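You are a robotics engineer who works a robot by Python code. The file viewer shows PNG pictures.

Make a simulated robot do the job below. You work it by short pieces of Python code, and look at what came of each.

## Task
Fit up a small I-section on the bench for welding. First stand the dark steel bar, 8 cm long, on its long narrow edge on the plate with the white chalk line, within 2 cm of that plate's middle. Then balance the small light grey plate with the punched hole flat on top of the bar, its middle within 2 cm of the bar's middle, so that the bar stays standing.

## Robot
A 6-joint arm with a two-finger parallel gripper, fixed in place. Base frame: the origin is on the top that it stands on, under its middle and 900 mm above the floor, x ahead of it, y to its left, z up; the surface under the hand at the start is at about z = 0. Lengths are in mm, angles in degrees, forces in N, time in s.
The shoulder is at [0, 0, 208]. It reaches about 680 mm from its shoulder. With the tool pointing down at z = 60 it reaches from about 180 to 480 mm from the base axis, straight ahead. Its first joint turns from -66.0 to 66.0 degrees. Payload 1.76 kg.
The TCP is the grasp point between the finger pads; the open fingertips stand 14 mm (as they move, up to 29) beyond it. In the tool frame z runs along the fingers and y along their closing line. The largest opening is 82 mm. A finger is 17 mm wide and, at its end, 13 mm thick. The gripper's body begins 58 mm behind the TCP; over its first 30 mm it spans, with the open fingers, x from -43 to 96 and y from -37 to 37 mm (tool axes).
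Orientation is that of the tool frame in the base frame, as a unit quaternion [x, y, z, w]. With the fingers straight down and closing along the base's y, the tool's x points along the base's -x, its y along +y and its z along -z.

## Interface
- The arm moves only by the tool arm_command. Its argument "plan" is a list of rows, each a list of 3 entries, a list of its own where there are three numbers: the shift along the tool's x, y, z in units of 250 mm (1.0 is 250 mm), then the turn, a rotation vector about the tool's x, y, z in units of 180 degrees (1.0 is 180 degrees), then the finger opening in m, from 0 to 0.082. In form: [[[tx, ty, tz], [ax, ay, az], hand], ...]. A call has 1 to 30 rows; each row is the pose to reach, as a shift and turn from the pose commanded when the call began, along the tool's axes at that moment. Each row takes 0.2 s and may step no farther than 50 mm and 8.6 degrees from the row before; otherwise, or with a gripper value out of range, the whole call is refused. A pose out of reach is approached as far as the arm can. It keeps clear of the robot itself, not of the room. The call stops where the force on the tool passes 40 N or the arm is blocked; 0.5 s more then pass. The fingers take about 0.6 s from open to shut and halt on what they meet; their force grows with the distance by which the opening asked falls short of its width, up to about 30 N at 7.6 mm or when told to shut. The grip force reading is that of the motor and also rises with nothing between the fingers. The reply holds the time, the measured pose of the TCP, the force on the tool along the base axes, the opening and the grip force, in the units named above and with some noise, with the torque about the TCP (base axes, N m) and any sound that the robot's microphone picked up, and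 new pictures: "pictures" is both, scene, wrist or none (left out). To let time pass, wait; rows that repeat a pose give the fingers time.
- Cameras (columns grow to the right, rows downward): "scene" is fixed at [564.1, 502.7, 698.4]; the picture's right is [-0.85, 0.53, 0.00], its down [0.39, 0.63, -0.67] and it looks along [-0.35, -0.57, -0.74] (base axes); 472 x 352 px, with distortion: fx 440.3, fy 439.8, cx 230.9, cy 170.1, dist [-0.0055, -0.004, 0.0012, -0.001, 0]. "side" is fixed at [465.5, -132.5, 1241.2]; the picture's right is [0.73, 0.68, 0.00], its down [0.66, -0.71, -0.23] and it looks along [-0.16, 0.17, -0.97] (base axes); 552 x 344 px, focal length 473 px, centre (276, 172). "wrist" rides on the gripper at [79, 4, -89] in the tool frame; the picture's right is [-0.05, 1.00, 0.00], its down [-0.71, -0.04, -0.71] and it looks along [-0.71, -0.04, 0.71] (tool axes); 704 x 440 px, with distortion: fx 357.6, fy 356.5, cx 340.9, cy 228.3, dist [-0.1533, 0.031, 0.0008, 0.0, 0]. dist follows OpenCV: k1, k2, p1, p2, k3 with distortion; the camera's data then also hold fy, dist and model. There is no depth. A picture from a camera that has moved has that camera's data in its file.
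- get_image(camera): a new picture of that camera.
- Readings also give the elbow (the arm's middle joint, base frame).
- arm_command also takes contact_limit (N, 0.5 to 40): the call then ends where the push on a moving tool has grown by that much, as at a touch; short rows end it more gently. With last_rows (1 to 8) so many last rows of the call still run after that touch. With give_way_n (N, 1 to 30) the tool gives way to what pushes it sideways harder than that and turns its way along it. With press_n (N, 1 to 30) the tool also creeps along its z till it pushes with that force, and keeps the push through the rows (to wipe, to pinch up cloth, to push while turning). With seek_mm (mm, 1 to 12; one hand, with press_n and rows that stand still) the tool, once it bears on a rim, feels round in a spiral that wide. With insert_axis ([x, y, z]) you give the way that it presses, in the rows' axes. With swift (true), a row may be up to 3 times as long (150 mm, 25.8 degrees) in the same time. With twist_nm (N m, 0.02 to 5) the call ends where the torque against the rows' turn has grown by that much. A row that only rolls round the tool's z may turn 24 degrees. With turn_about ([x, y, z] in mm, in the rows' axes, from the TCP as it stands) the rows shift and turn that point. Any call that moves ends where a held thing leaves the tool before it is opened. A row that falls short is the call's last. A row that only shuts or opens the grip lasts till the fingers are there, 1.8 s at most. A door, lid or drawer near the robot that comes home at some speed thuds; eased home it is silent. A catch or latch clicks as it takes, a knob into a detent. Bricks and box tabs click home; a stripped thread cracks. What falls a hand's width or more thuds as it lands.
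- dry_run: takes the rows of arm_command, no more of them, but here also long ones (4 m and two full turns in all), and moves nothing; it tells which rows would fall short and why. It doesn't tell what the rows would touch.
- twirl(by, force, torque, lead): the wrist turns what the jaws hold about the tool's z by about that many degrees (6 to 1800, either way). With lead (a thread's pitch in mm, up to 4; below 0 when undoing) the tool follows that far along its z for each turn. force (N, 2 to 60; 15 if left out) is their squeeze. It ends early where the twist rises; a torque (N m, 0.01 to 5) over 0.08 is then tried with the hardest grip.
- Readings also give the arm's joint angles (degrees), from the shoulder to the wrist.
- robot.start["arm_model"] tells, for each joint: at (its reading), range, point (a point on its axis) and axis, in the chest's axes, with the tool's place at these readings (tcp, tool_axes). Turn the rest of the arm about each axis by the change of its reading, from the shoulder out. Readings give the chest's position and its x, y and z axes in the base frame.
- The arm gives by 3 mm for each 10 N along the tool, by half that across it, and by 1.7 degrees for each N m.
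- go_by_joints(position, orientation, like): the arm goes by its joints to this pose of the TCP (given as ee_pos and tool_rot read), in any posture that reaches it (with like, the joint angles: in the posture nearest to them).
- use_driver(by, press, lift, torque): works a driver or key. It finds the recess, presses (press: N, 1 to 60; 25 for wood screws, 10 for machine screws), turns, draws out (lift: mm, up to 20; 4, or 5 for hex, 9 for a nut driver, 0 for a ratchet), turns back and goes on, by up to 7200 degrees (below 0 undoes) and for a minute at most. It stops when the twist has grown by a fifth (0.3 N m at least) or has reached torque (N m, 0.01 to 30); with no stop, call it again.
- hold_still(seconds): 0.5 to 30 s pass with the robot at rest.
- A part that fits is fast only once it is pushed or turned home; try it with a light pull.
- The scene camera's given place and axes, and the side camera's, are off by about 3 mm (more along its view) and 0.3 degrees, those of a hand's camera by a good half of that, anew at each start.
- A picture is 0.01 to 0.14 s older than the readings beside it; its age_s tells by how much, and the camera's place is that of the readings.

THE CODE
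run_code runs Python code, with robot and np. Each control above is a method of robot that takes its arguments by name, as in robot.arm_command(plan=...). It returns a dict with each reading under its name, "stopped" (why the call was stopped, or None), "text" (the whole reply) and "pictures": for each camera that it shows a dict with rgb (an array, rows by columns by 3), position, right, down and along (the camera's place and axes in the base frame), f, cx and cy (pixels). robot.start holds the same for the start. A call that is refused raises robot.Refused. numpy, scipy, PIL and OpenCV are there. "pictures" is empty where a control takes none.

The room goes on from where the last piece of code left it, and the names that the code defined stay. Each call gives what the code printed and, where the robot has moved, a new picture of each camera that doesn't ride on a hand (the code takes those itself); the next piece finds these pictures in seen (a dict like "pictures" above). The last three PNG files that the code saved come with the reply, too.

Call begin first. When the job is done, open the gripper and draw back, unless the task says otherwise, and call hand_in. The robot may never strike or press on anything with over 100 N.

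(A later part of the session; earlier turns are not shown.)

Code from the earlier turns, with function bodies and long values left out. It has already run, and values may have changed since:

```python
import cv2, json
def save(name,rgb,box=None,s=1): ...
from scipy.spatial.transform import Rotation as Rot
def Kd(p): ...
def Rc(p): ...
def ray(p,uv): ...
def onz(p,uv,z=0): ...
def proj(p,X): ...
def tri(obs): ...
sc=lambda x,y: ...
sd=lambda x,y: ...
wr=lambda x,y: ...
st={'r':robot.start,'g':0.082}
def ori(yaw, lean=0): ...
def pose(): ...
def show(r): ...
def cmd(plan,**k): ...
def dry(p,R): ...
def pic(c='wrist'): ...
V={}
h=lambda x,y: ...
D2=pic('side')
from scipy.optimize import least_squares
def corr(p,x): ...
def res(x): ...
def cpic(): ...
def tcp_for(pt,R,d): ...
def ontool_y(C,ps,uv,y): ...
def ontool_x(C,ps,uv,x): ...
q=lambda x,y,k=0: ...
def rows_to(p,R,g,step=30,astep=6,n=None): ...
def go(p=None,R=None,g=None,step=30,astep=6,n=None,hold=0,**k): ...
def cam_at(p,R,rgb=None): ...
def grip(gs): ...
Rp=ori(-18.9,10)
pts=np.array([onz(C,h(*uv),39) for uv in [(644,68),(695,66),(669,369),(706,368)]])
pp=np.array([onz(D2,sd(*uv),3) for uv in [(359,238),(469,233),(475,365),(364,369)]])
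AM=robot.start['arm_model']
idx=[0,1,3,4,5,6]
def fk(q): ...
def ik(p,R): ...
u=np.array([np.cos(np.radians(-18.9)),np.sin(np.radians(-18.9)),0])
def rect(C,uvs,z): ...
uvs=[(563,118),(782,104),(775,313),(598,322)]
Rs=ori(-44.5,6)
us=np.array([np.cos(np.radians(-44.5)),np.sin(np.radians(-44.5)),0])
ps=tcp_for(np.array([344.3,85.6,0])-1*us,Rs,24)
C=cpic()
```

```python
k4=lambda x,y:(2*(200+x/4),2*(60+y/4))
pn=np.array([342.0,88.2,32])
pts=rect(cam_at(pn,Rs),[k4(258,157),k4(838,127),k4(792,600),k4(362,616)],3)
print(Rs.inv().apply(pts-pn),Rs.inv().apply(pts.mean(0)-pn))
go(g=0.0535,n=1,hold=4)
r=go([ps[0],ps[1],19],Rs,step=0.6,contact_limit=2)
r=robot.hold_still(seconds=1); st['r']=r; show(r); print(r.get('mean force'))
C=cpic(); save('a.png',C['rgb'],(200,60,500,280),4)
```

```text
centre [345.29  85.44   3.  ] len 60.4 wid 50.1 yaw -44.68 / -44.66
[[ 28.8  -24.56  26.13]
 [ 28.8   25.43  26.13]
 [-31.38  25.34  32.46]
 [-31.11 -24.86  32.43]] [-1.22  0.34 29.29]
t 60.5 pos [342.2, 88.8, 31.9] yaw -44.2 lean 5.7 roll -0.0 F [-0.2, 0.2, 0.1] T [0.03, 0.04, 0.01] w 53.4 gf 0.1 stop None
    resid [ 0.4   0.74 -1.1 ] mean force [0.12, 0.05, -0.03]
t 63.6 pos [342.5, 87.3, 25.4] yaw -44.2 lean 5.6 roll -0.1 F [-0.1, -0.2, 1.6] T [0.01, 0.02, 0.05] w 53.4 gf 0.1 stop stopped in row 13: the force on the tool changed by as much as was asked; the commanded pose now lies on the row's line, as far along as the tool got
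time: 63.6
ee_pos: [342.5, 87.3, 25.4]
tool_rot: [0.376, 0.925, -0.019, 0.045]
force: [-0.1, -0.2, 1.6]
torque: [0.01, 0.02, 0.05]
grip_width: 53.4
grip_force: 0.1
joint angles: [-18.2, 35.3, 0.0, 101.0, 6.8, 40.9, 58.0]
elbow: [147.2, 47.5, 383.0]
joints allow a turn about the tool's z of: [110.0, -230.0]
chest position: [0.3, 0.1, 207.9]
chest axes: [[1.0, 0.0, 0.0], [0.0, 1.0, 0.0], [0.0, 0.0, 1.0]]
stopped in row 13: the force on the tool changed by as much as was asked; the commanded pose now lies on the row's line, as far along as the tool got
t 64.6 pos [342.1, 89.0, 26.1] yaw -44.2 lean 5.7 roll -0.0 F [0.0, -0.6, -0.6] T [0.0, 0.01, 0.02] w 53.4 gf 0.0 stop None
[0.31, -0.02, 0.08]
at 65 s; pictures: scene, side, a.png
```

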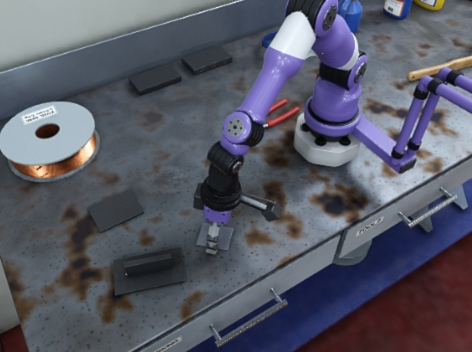

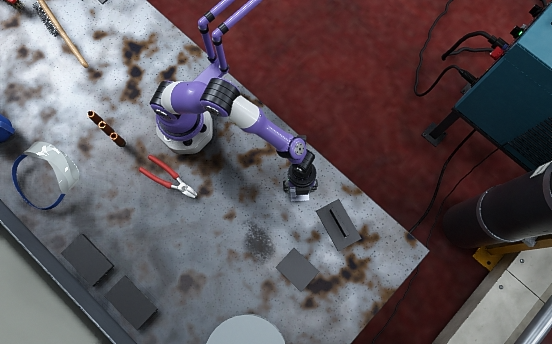

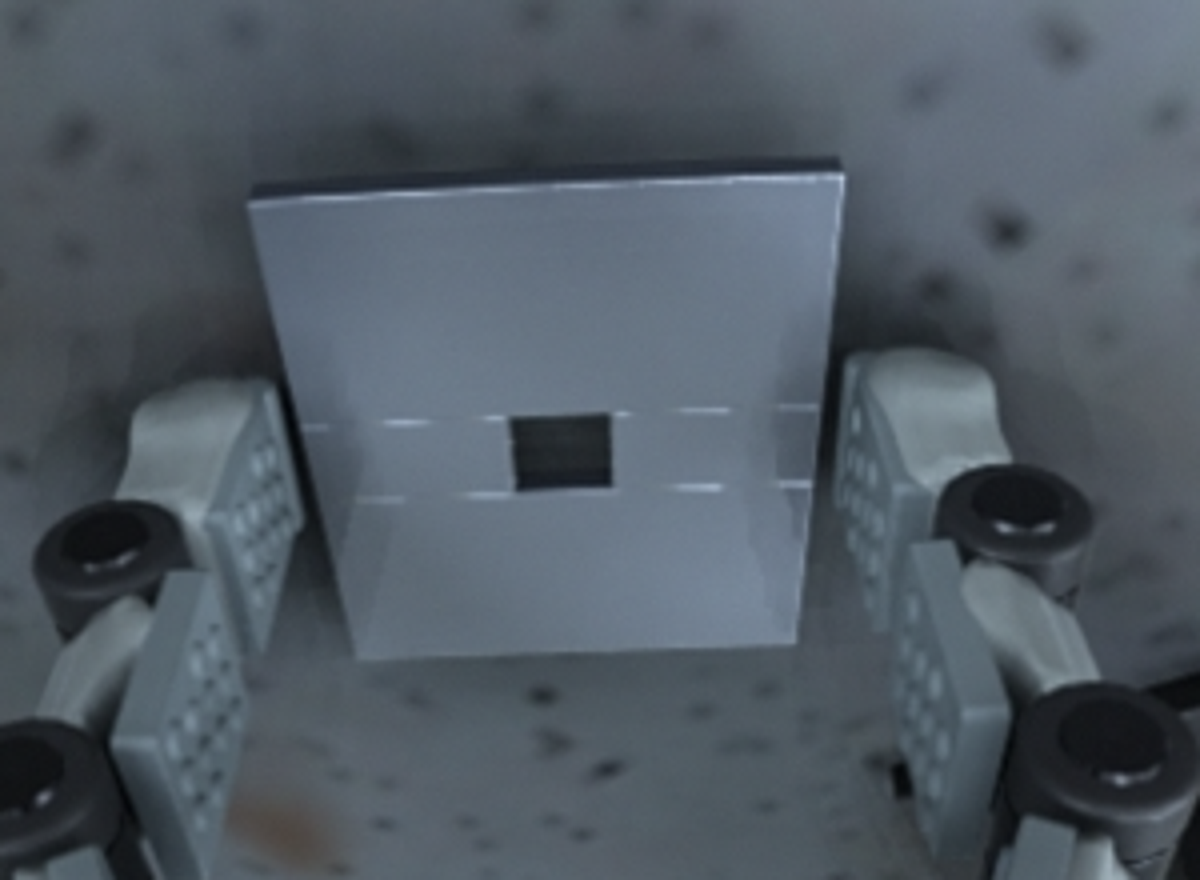

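```python
st['cp']=np.array([ps[0],ps[1],25.8])
r=go(n=1,hold=4)
r=grip([0.050,0.050,0.050,0.0475,0.046,0.045,0.045,0.045,0.045,0.045]); print(r.get('mean force'))
r=robot.hold_still(seconds=1); st['r']=r; show(r); print(r.get('mean force'))
C=cpic(); save('a.png',C['rgb'],(200,60,500,280),4)
```

```text
t 65.6 pos [342.1, 89.0, 26.1] yaw -44.2 lean 5.7 roll -0.0 F [0.9, 0.0, -0.1] T [0.02, 0.0, -0.02] w 53.4 gf 0.0 stop None
    resid [0.3  0.94 0.3 ] mean force [-0.09, -0.1, -0.04]
t 68.2 pos [341.6, 86.9, 25.7] yaw -44.3 lean 5.6 roll 0.2 F [-1.5, 0.5, 6.9] T [0.03, 0.09, 0.01] w 49.7 gf 17.7 stop None
[-0.68, -0.16, 3.38]
t 69.2 pos [341.6, 86.9, 25.7] yaw -44.5 lean 5.6 roll 0.0 F [-1.1, 0.3, 6.5] T [0.01, 0.05, 0.03] w 49.7 gf 16.8 stop None
[-1.08, -0.18, 6.36]
at 69 s; pictures: scene, side, a.png
```

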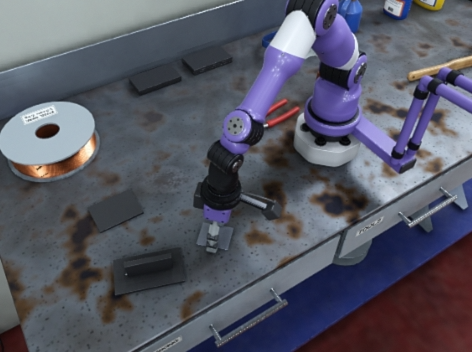

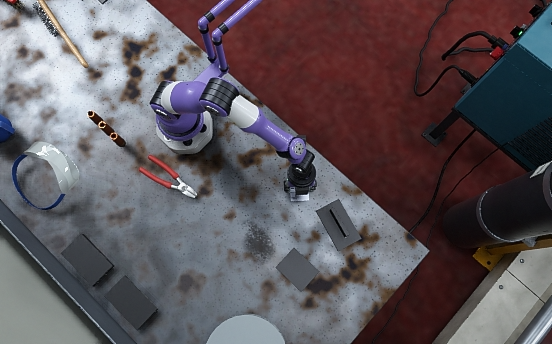

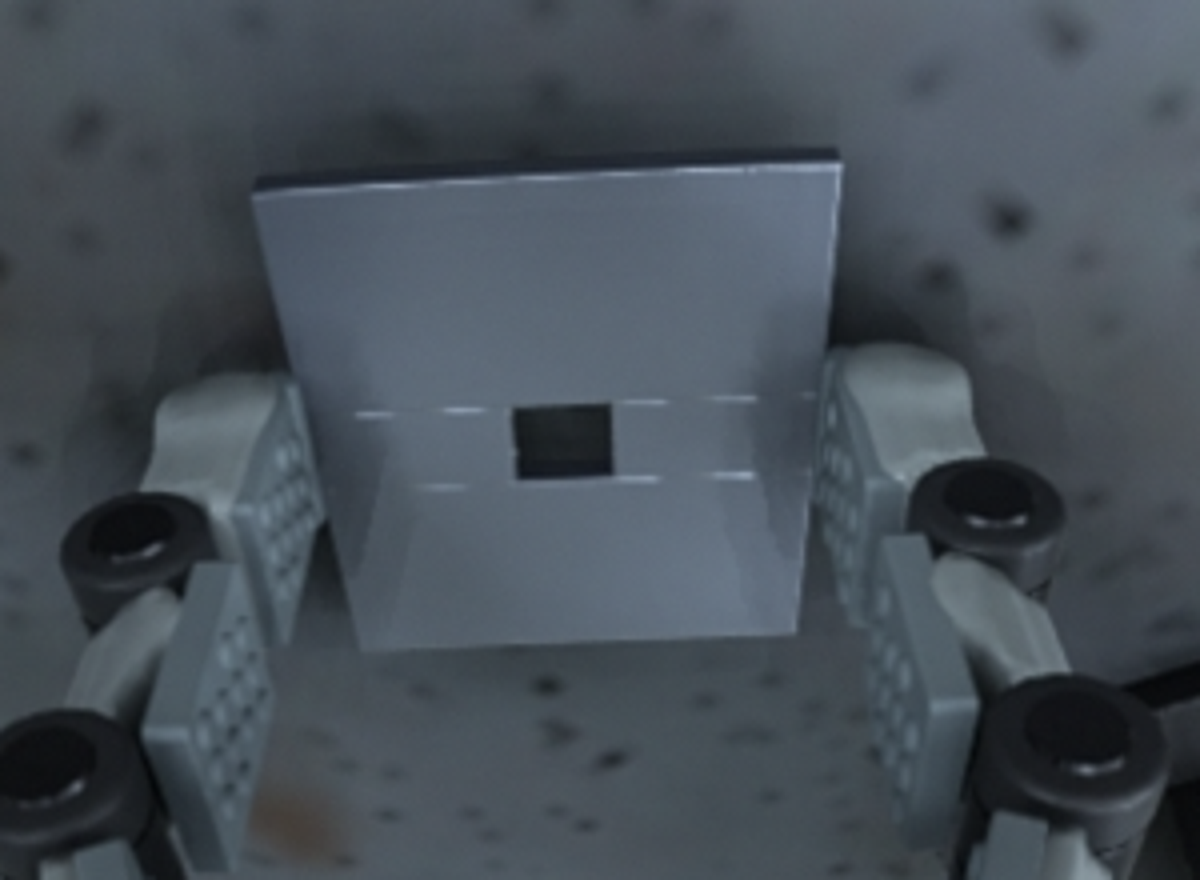

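```python
r=go([ps[0],ps[1],31],step=1,hold=3)
C1=pic(); save('a.png',C1['rgb'],(200,60,500,280),4)
r=go([ps[0],ps[1],45],step=4,hold=5)
C=pic(); save('b.png',C['rgb'],(200,60,500,280),4)
save('c.png',pic('scene')['rgb'],(160,180,280,280),8)
```

```text
t 71.1 pos [341.5, 88.2, 30.6] yaw -44.2 lean 5.8 roll 0.1 F [-0.7, -0.4, -1.2] T [0.0, 0.0, 0.01] w 49.7 gf 17.9 stop None
    resid [-0.3   0.14 -0.4 ] mean force [0.17, -0.09, -0.73]
t 73.0 pos [341.4, 87.9, 43.7] yaw -44.2 lean 5.8 roll 0.1 F [-0.4, -0.4, -1.2] T [-0.03, -0.03, 0.0] w 49.7 gf 16.9 stop None
    resid [-0.4  -0.16 -1.3 ] mean force [-0.09, -0.02, -0.69]
at 73 s; pictures: scene, side, a.png, b.png, c.png
```

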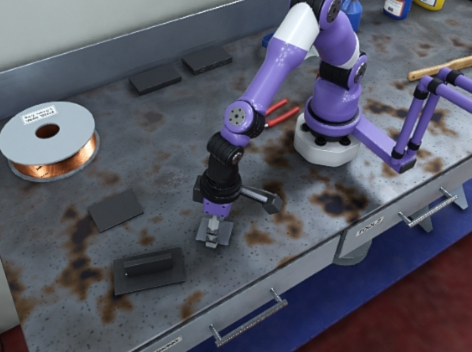

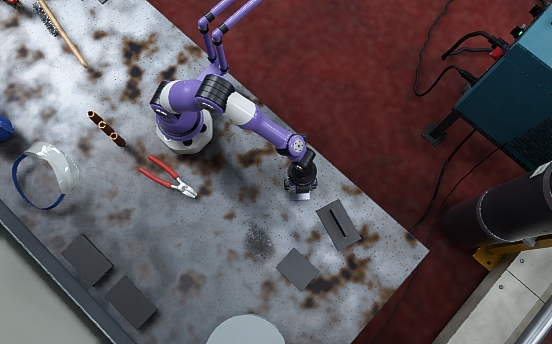

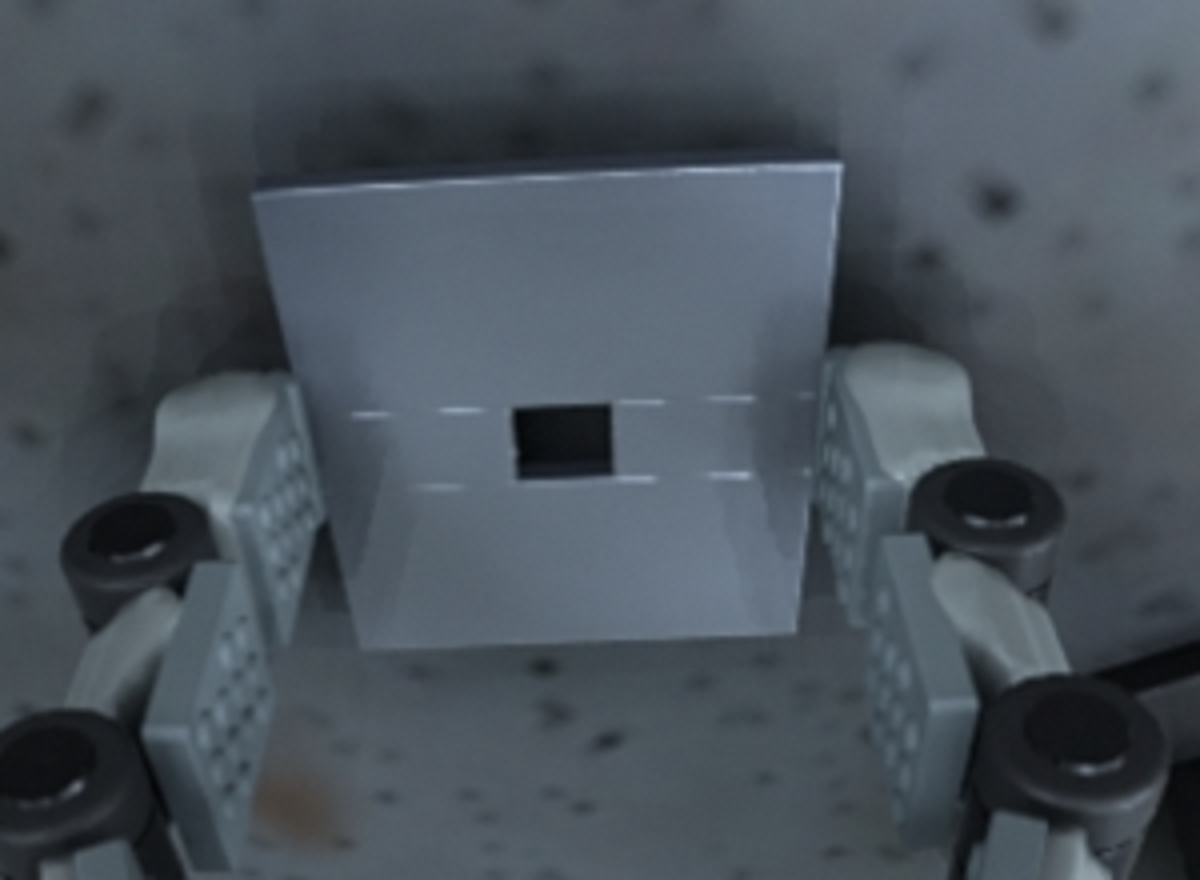

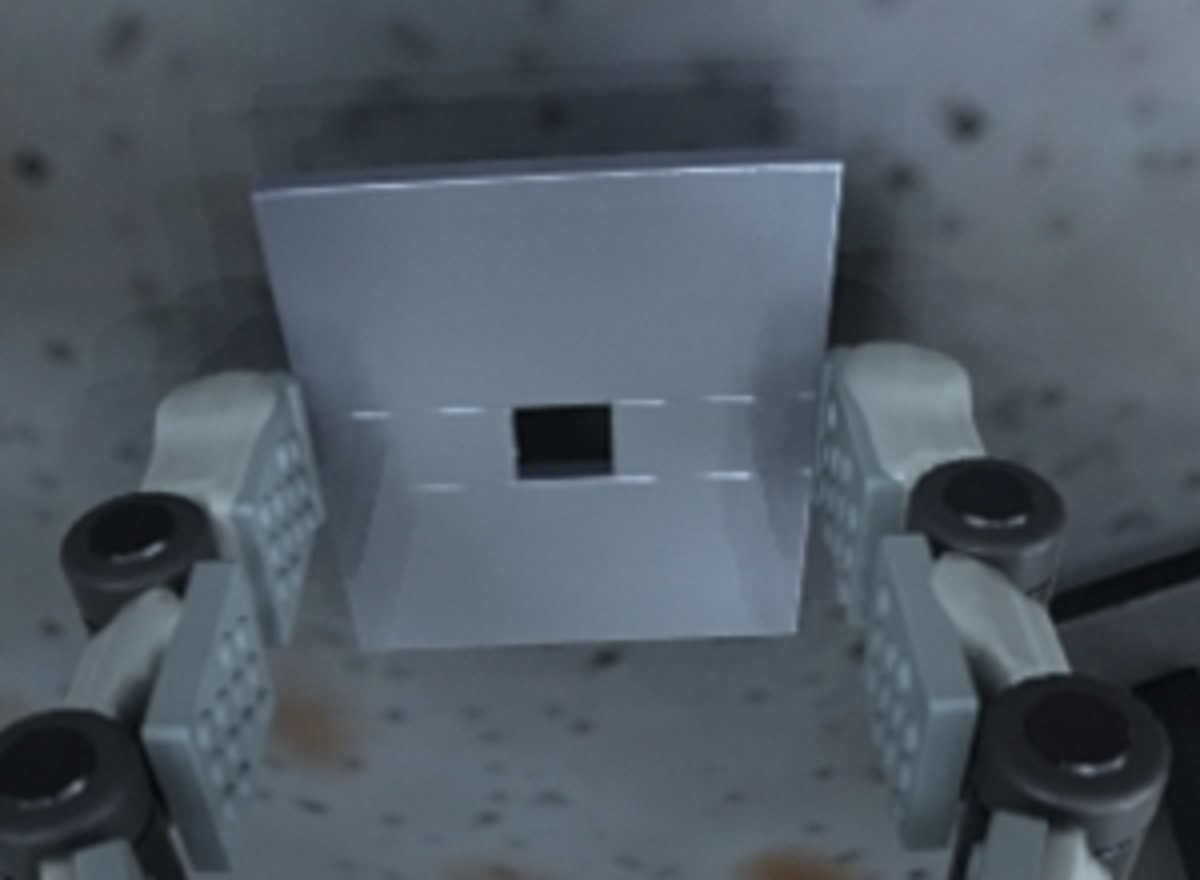

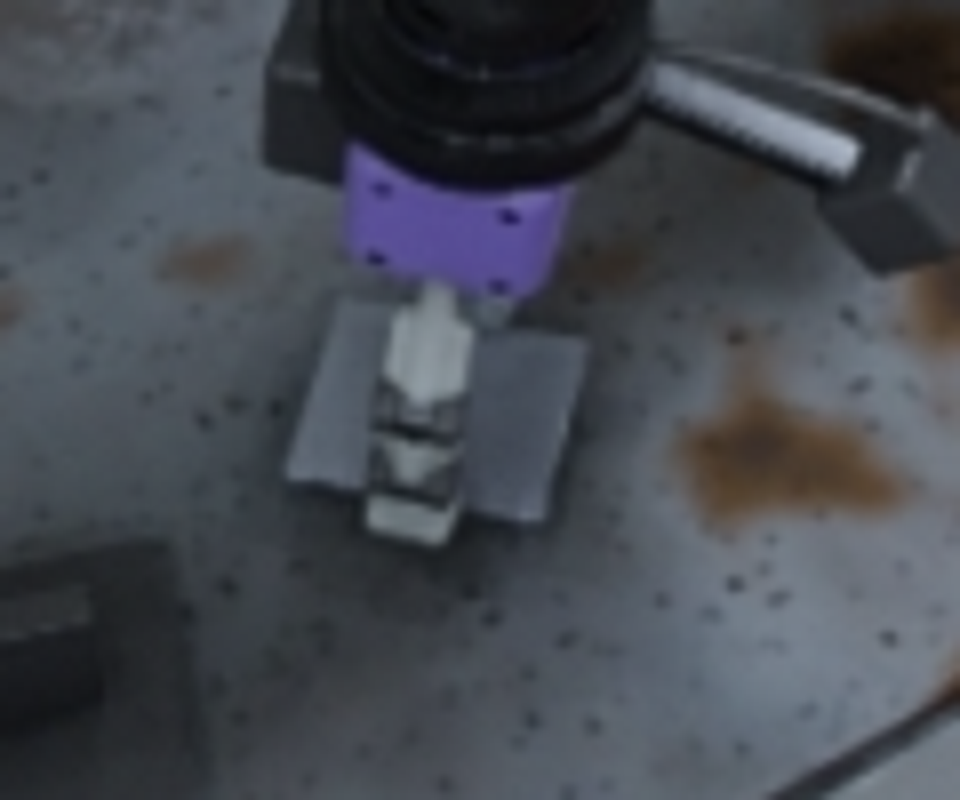

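```python
Rq=ori(-18.9,5.8)
go([ps[0],ps[1],90],step=10)
go([425,98,90],Rq,step=10,astep=3,hold=3)
C=cpic(); V['q0']=C; save('a.png',C['rgb'],(200,60,500,280),4)
go([477.2,89.8,81],Rq,step=6,hold=4,contact_limit=3)
print(st['r']['joint angles'])
C=cpic(); V['q1']=C; save('b.png',C['rgb'],(200,0,500,260),4)
save('c.png',pic('scene')['rgb'],(90,200,230,310),7)
```

```text
t 74.4 pos [340.0, 88.1, 88.4] yaw -44.3 lean 5.7 roll 0.1 F [-0.5, -0.1, -1.3] T [0.01, 0.0, 0.02] w 49.7 gf 16.8 stop None
    resid [-1.8   0.04 -1.6 ] mean force None
t 76.8 pos [423.7, 97.7, 89.2] yaw -18.9 lean 5.7 roll 0.2 F [-0.1, 0.3, -1.1] T [0.02, 0.01, -0.02] w 49.7 gf 17.4 stop None
    resid [-1.3 -0.3 -0.8] mean force [0.12, 0.0, -0.63]
t 79.9 pos [477.5, 90.5, 80.0] yaw -18.9 lean 5.7 roll 0.2 F [-0.6, 0.3, -1.5] T [0.0, -0.03, 0.05] w 49.7 gf 16.9 stop None
    resid [ 0.3  0.7 -1. ] mean force [0.1, -0.09, -0.77]
[-13.2, 65.0, 0.0, 32.9, 12.9, 77.0, 19.3]
at 80 s; pictures: scene, side, a.png, b.png, c.png
```

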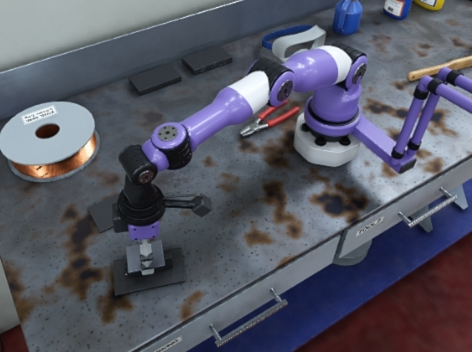

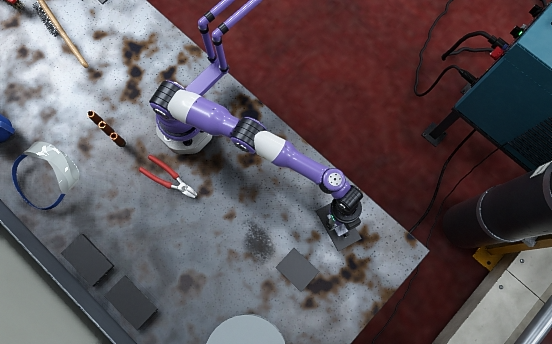

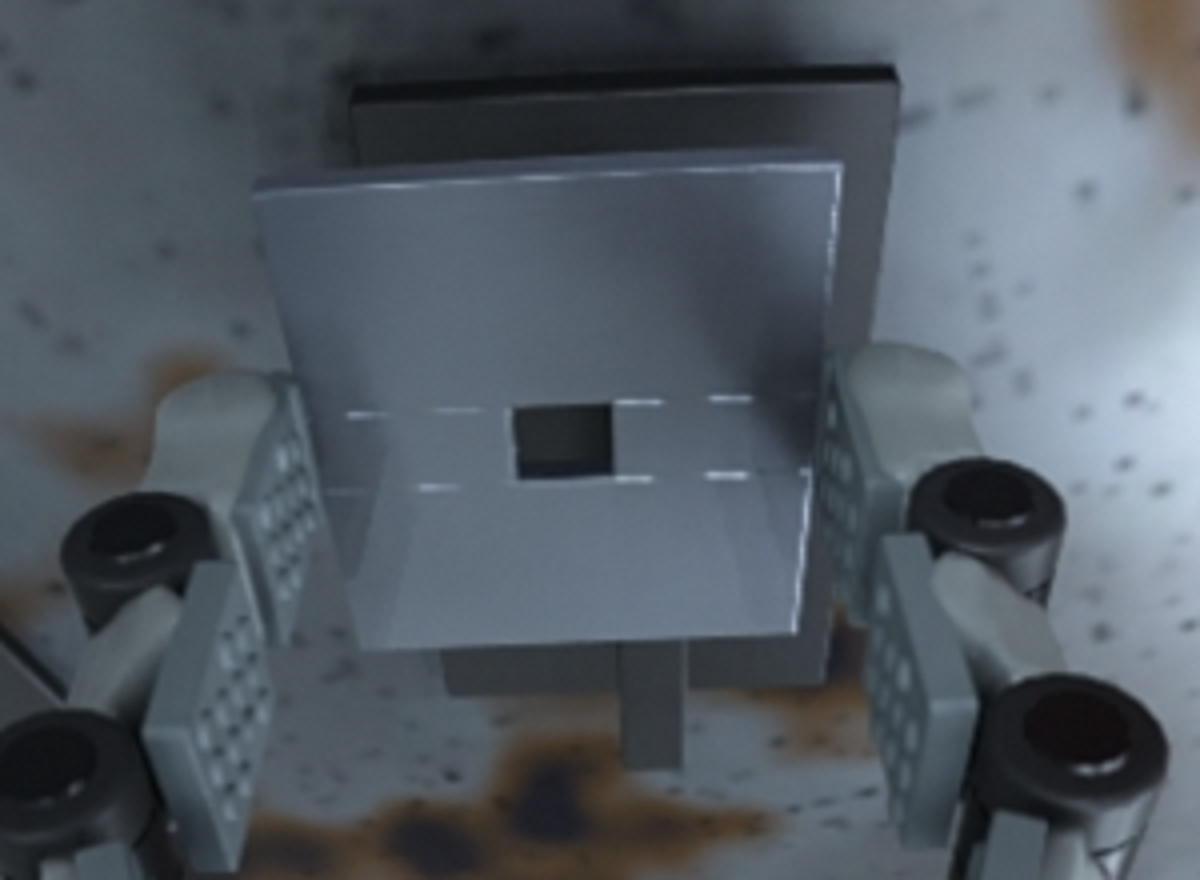

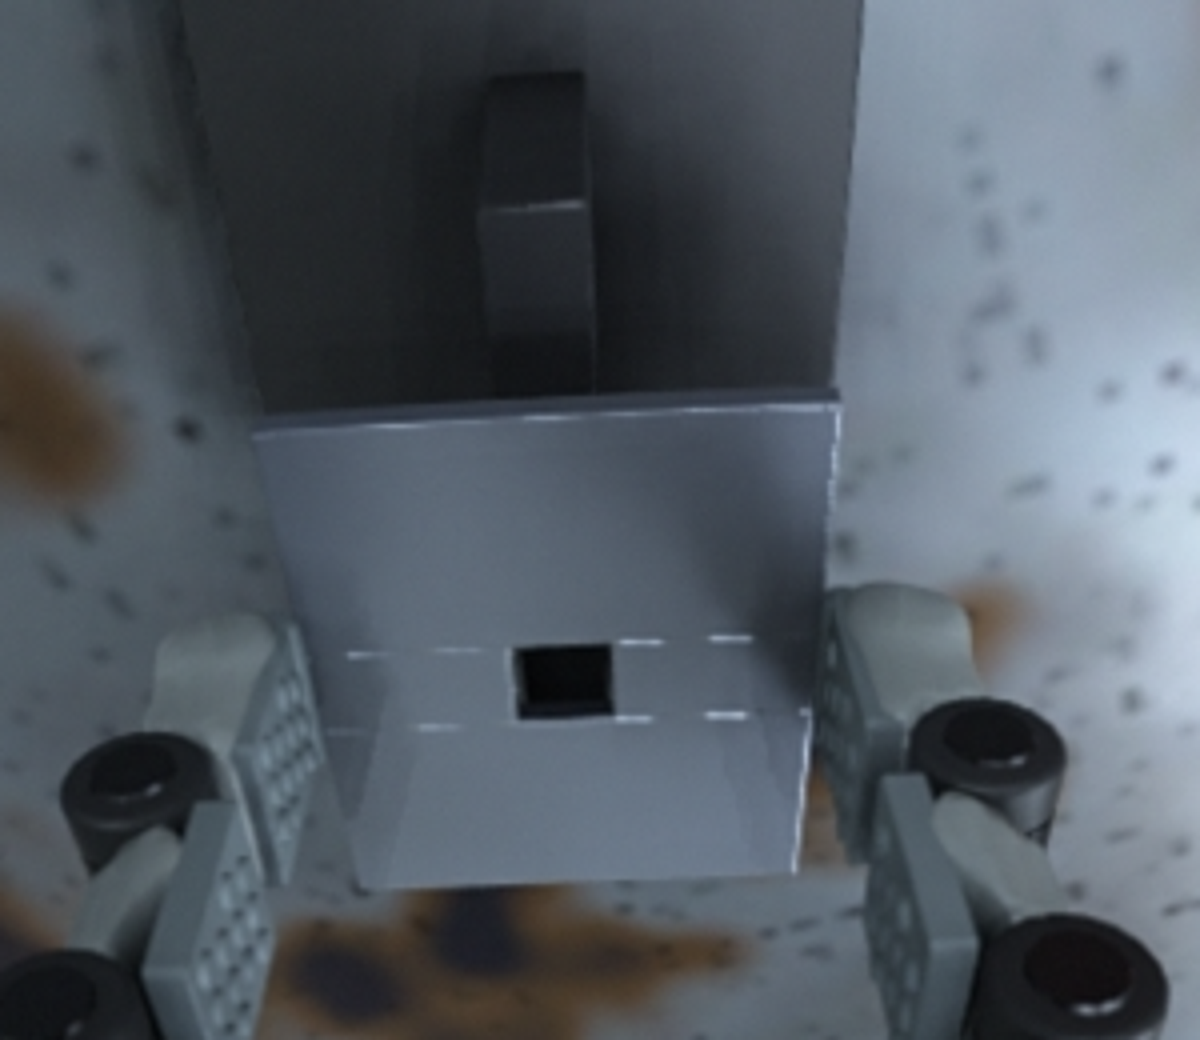

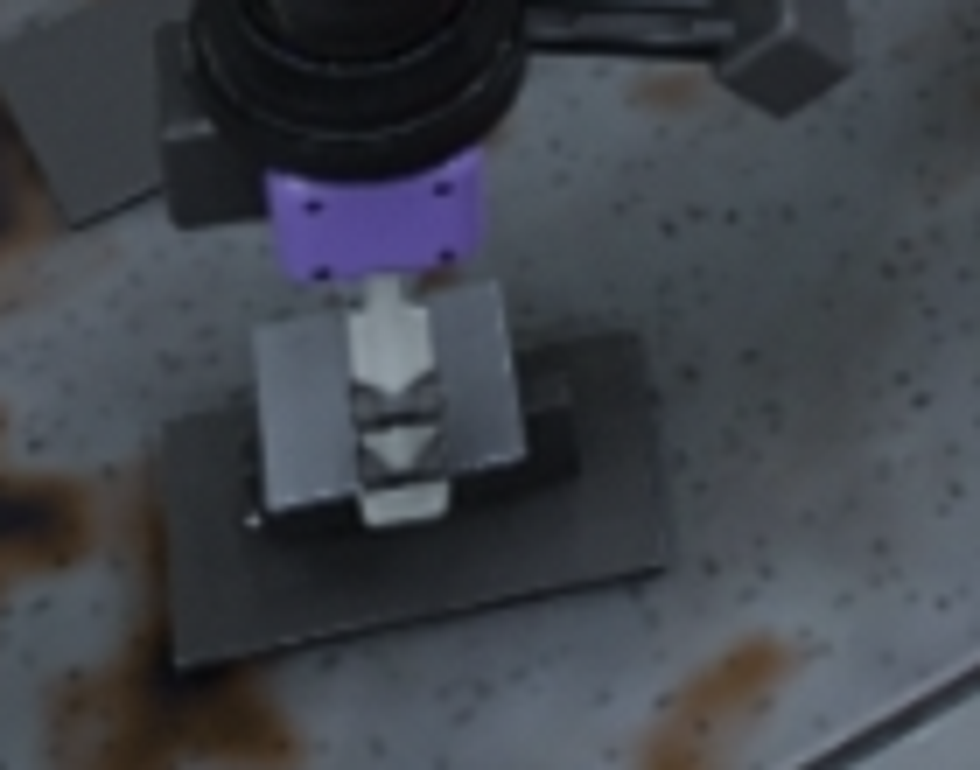

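```python
k5=lambda x,y:(2*(200+x/4),2*(y/4))
pn=np.array([477.2,90.0,80.2]); Cn=cam_at(pn,Rq)
pl=rect(Cn,[k5(252,436),k5(841,404),k5(797,872),k5(362,889)],80.2-23.5)
bt=np.array([onz(Cn,h(*k5(*uv)),39) for uv in [(479,210),(588,204)]]); bb=np.array([onz(Cn,h(*k5(*uv)),6) for uv in [(490,76),(584,72)]])
v=np.array([-u[1],u[0],0])
print(bt,bb)
print('near end top: along %.1f across %.1f'%((bt.mean(0)-pl.mean(0))@u,(bt.mean(0)-pl.mean(0))@v))
print('near end bottom: along %.1f across %.1f'%((bb.mean(0)-pl.mean(0))@u,(bb.mean(0)-pl.mean(0))@v))
go([477.2,89.8,70.5],Rq,step=2,hold=3,contact_limit=2)
C=cpic(); V['q2']=C; save('a.png',C['rgb'],(200,20,500,310),4)
```

```text
centre [481.19  89.02  56.7 ] len 59.2 wid 49.4 yaw -18.70 / -18.84
[[441.5   97.13  39.  ]
 [444.59 106.13  39.  ]] [[440.96  97.33   6.  ]
 [444.26 106.53   6.  ]]
near end top: along -40.2 across -0.4
near end bottom: along -40.7 across -0.3
t 81.9 pos [476.2, 89.5, 70.5] yaw -18.9 lean 5.7 roll 0.2 F [0.8, -0.7, -0.8] T [0.02, 0.03, -0.03] w 49.7 gf 17.5 stop None
    resid [-1.  -0.3  0. ] mean force [0.04, 0.21, -0.93]
at 82 s; pictures: scene, side, a.png
```

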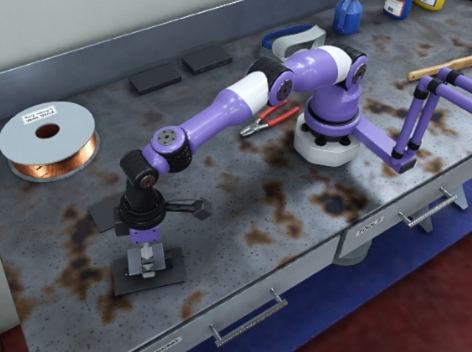

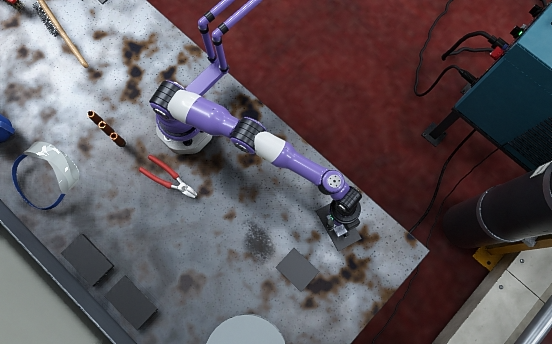

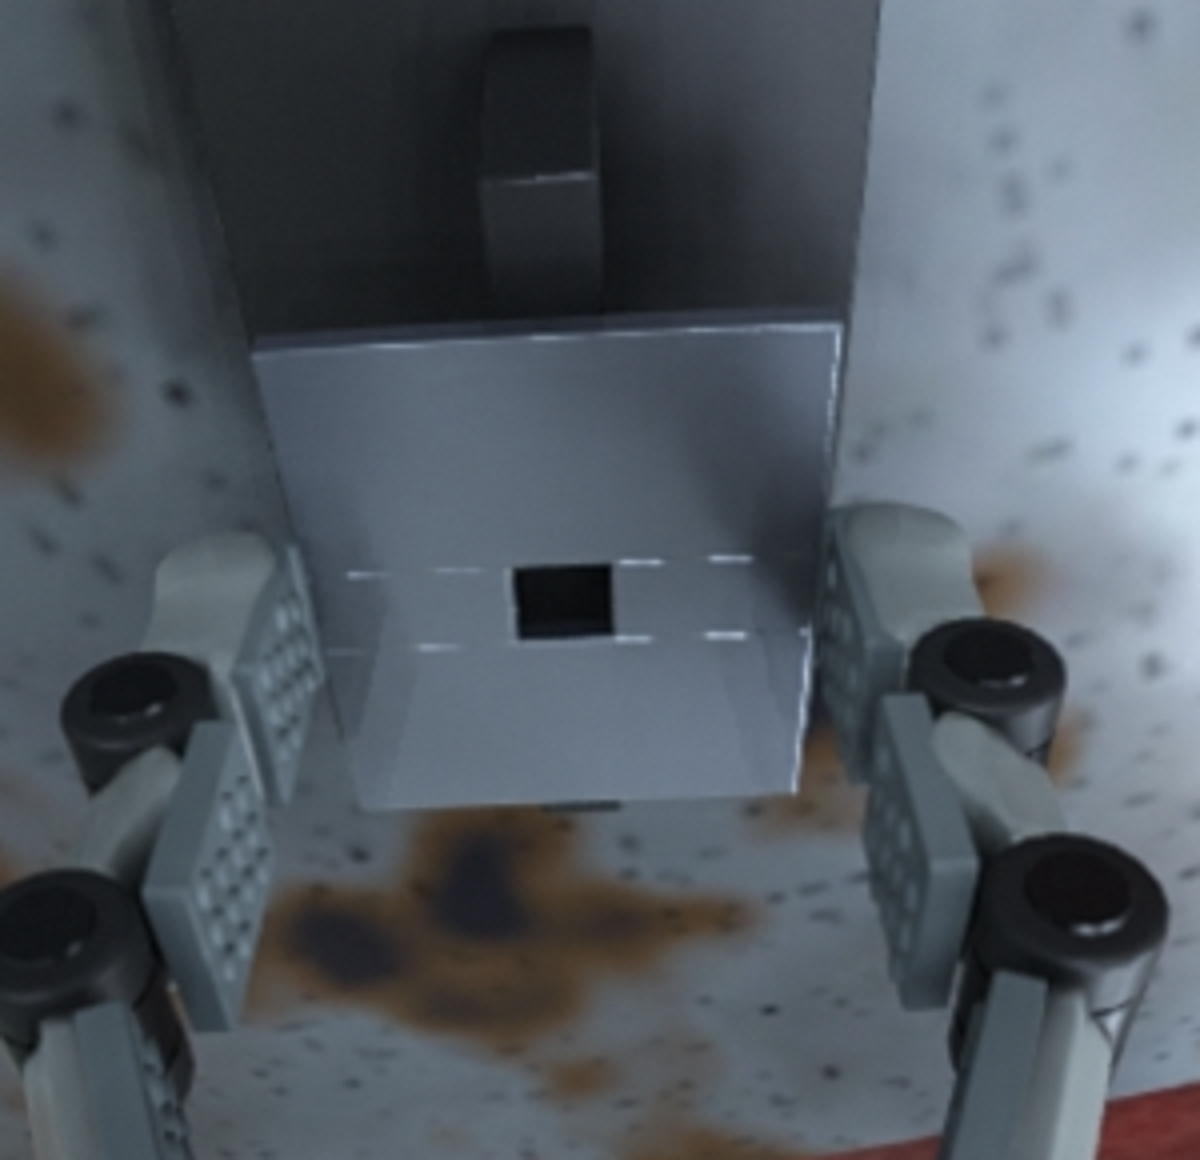

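```python
go([477.2,89.8,68.5],Rq,step=0.7,hold=4)
for i in range(16):
    r=go(st['cp']+[0,0,-0.4],n=1,hold=5)
    if r['mean force'][2]>0.1: break
r=robot.hold_still(seconds=1.5); st['r']=r; show(r); print(r.get('mean force'),st['cp'])
C=cpic(); V['q3']=C; save('a.png',C['rgb'],(200,20,500,310),4)
save('b.png',pic('scene')['rgb'],(90,200,230,310),7)
```

```text
t 83.4 pos [475.5, 90.7, 68.4] yaw -18.9 lean 5.7 roll 0.2 F [0.6, -0.4, -0.1] T [0.0, 0.01, 0.02] w 49.7 gf 17.6 stop None
    resid [-1.7  0.9 -0.1] mean force [0.05, -0.07, -0.66]
t 84.7 pos [475.5, 90.7, 68.2] yaw -18.9 lean 5.7 roll 0.2 F [-0.7, 0.0, 0.0] T [0.0, 0.01, -0.02] w 49.7 gf 17.5 stop None
    resid [-1.7  0.9  0.1] mean force [-0.26, 0.04, -0.89]
t 86.0 pos [475.5, 90.7, 68.2] yaw -18.9 lean 5.7 roll 0.2 F [-0.2, -0.7, -0.6] T [0.02, 0.03, 0.01] w 49.7 gf 17.3 stop None
    resid [-1.7  0.9  0.5] mean force [0.2, 0.13, -0.7]
t 87.3 pos [475.5, 90.7, 68.0] yaw -18.9 lean 5.7 roll 0.2 F [0.4, -0.4, 2.1] T [0.03, 0.0, -0.04] w 49.7 gf 17.2 stop None
    resid [-1.7  0.9  0.7] mean force [0.34, 0.06, 2.17]
t 88.8 pos [475.5, 90.7, 68.0] yaw -18.9 lean 5.7 roll 0.2 F [0.3, 0.3, 3.1] T [-0.02, 0.02, -0.01] w 49.7 gf 17.4 stop None
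[0.35, 0.12, 2.73] [477.2  89.8  67.3]
at 89 s; pictures: scene, side, a.png, b.png
```

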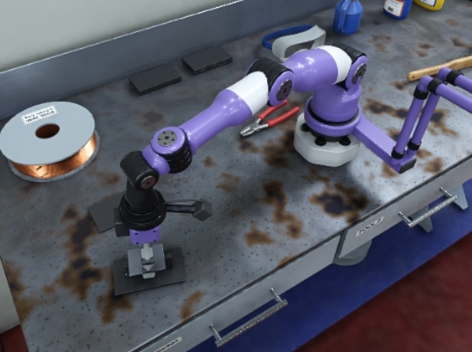

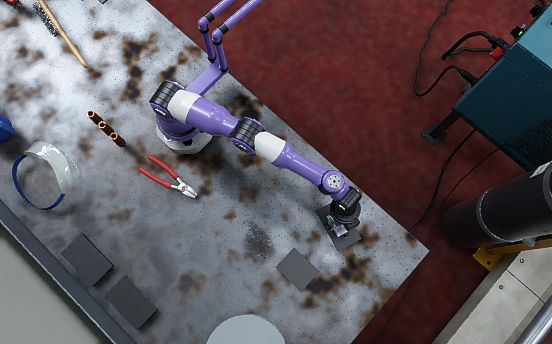

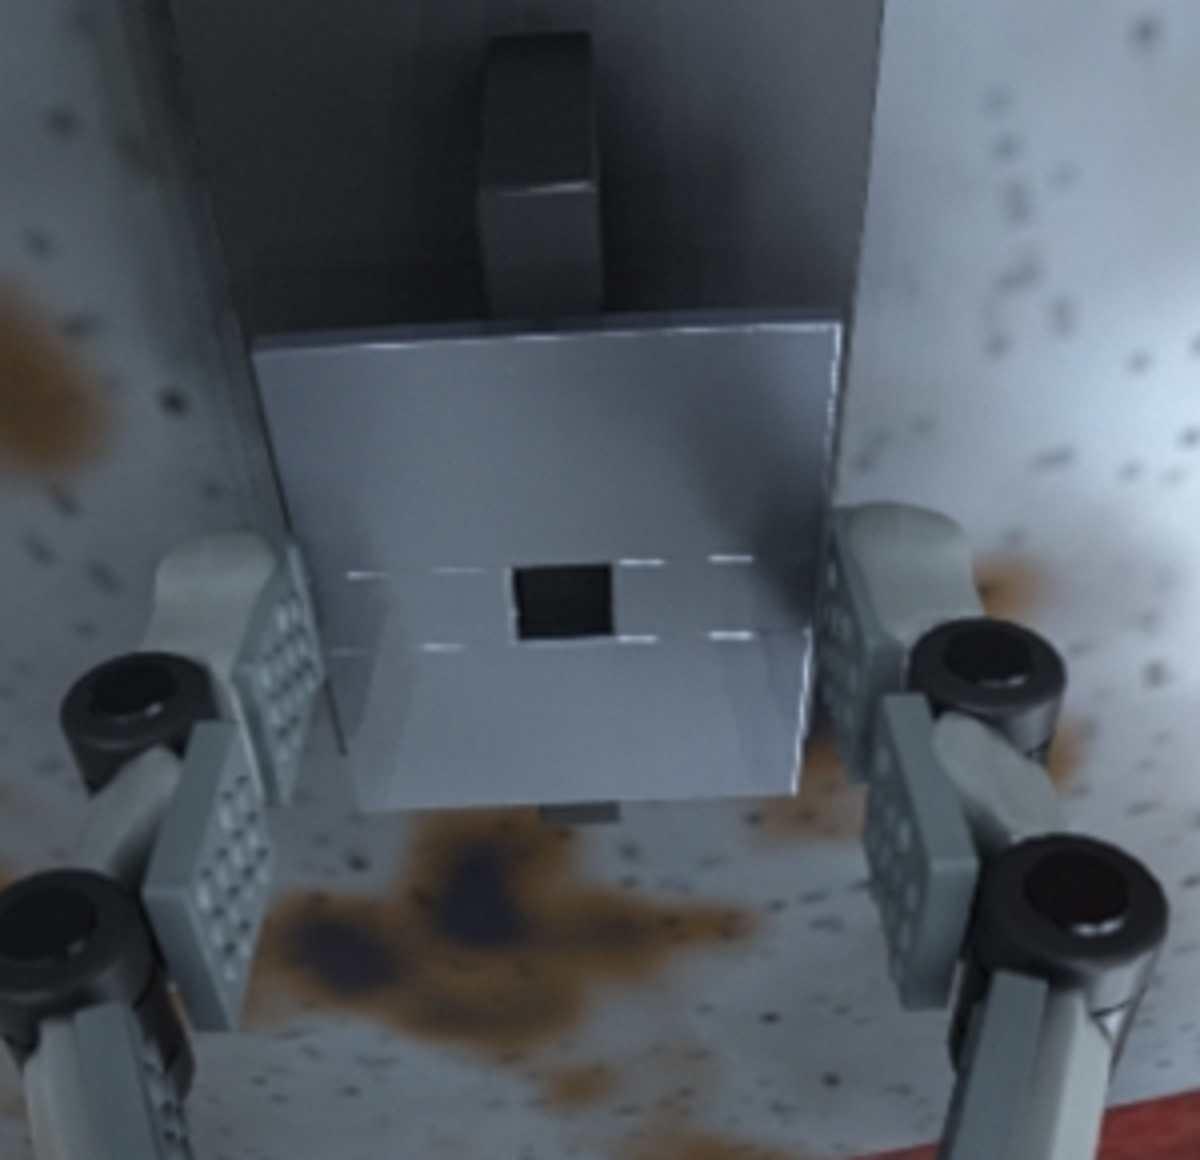

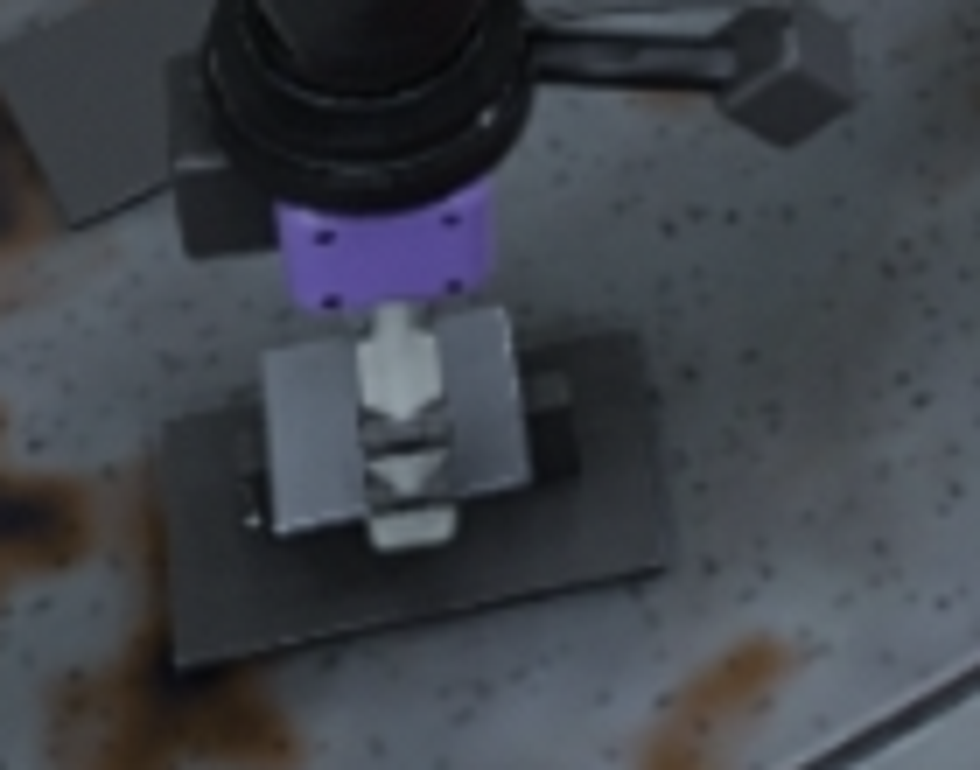

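```python
r=grip([0.0485,0.0485,0.0485,0.052,0.052,0.052,0.0555,0.0555,0.059,0.063,0.067,0.071,0.075,0.075,0.075]); print(r.get('mean force'))
r=robot.hold_still(seconds=1); st['r']=r; show(r)
C=cpic(); V['q4']=C; save('a.png',C['rgb'],(170,20,530,310),3.5)
save('b.png',pic('scene')['rgb'],(90,200,230,310),7)
```

```text
t 92.6 pos [475.9, 90.8, 67.1] yaw -18.9 lean 5.5 roll 0.2 F [0.0, 0.0, 0.2] T [0.0, 0.01, 0.02] w 74.3 gf 0.2 stop None
[0.01, -0.03, 0.5]
t 93.6 pos [475.9, 90.8, 67.1] yaw -18.9 lean 5.5 roll 0.2 F [0.3, 0.1, 0.6] T [-0.03, -0.01, -0.03] w 74.3 gf 0.0 stop None
at 94 s; pictures: scene, side, a.png, b.png
```

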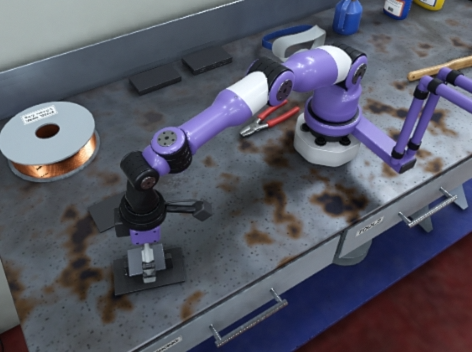

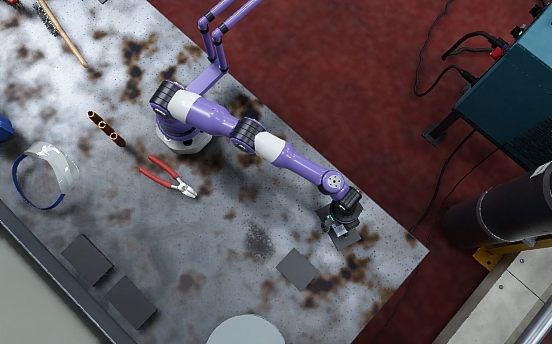

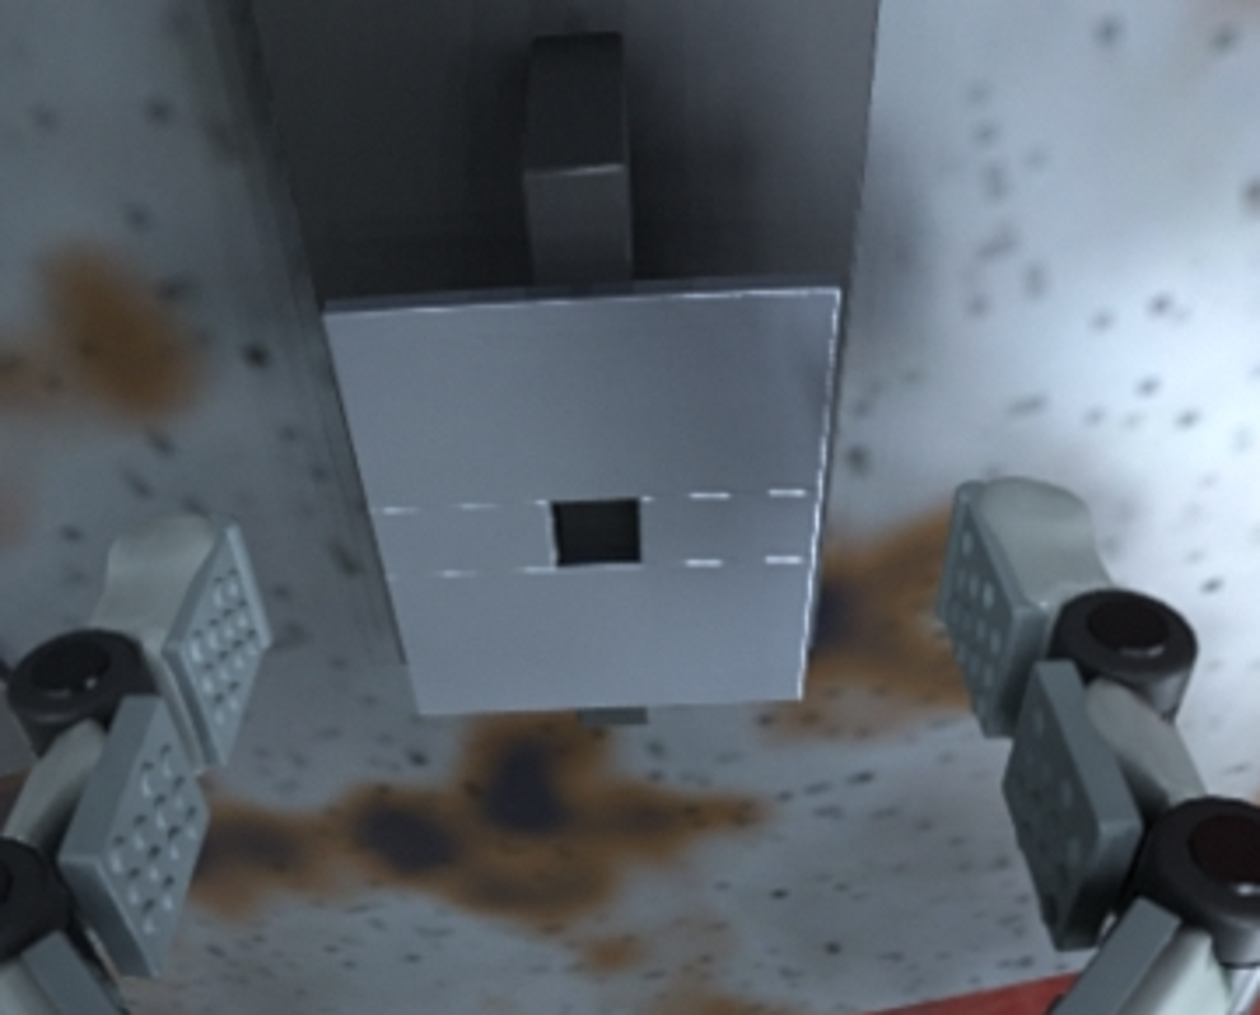

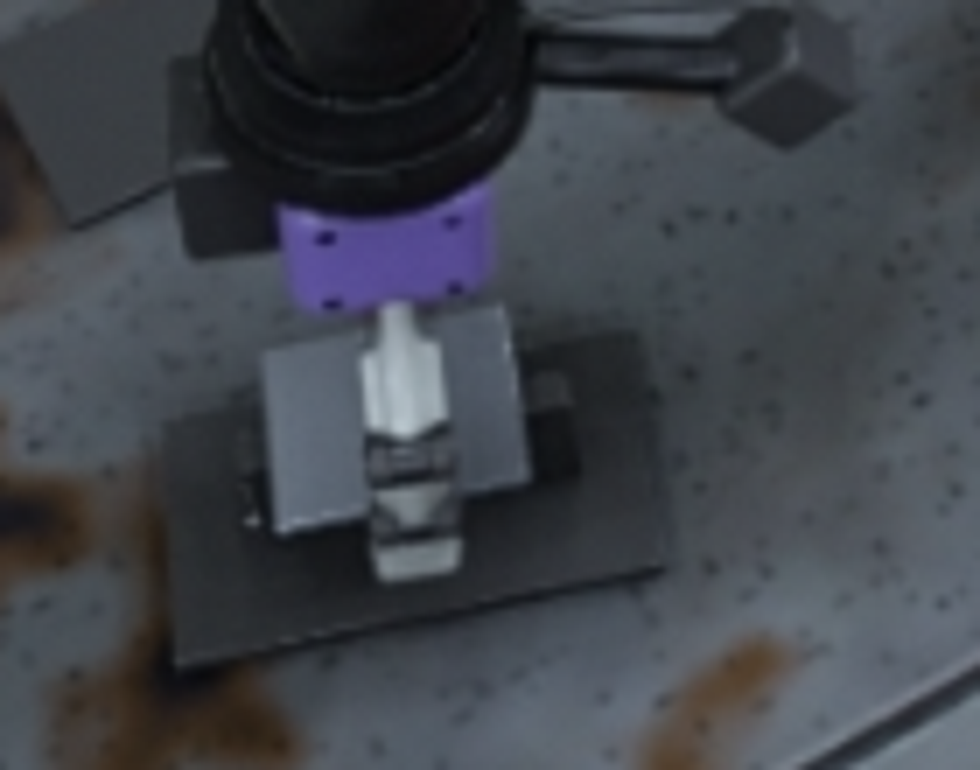

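```python
go(st['cp']-10*u+[0,0,28],Rq,g=0.082,step=5)
go([400,112,110],ori(-18.9,10),step=15,hold=3)
C=cpic(); V['f1']=C; save('a.png',C['rgb'],(200,100,500,320),4)
go([400,20,110],ori(40,12),step=20,astep=5,hold=3)
C=cpic(); V['f2']=C; save('b.png',C['rgb'],None,2)
go([290,-60,260],ori(0,0),step=25,astep=5,hold=2)
r=robot.hold_still(seconds=5); st['r']=r; show(r)
S5=pic('scene'); D5=pic('side')
im=np.hstack([cv2.resize(S5['rgb'][210:310,90:210],None,fx=7,fy=7,interpolation=cv2.INTER_CUBIC),cv2.resize(D5['rgb'][190:260,305:375],None,fx=10,fy=10,interpolation=cv2.INTER_CUBIC)])
save('c.png',im)
```

```text
t 95.3 pos [468.0, 94.2, 95.9] yaw -19.0 lean 5.7 roll 0.2 F [-0.1, -0.7, 0.8] T [0.02, 0.01, 0.0] w 81.5 gf 0.1 stop None
    resid [0.26 1.16 0.6 ] mean force None
t 97.0 pos [401.5, 110.8, 108.4] yaw -18.8 lean 9.9 roll -0.1 F [-0.6, -0.2, 0.3] T [0.02, 0.03, -0.03] w 81.5 gf 0.0 stop None
    resid [ 1.5 -1.2 -1.6] mean force [-0.24, 0.07, 0.29]
t 100.1 pos [400.6, 19.4, 108.6] yaw 40.3 lean 12.2 roll 0.3 F [0.3, -0.2, -0.7] T [0.04, -0.01, 0.01] w 81.5 gf 0.0 stop None
    resid [ 0.6 -0.6 -1.4] mean force [-0.16, -0.02, 0.17]
t 102.6 pos [290.0, -60.0, 259.3] yaw -0.1 lean -0.1 roll 0.1 F [-0.9, 0.0, 0.3] T [0.0, 0.0, 0.01] w 81.5 gf 0.1 stop None
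    resid [ 0.   0.  -0.7] mean force [-0.92, -0.27, 0.34]
t 107.6 pos [290.2, -60.0, 259.5] yaw -0.1 lean -0.1 roll 0.1 F [0.4, -0.6, 0.5] T [-0.01, 0.01, 0.02] w 81.5 gf 0.0 stop None
at 108 s; pictures: scene, side, a.png, b.png, c.png
```

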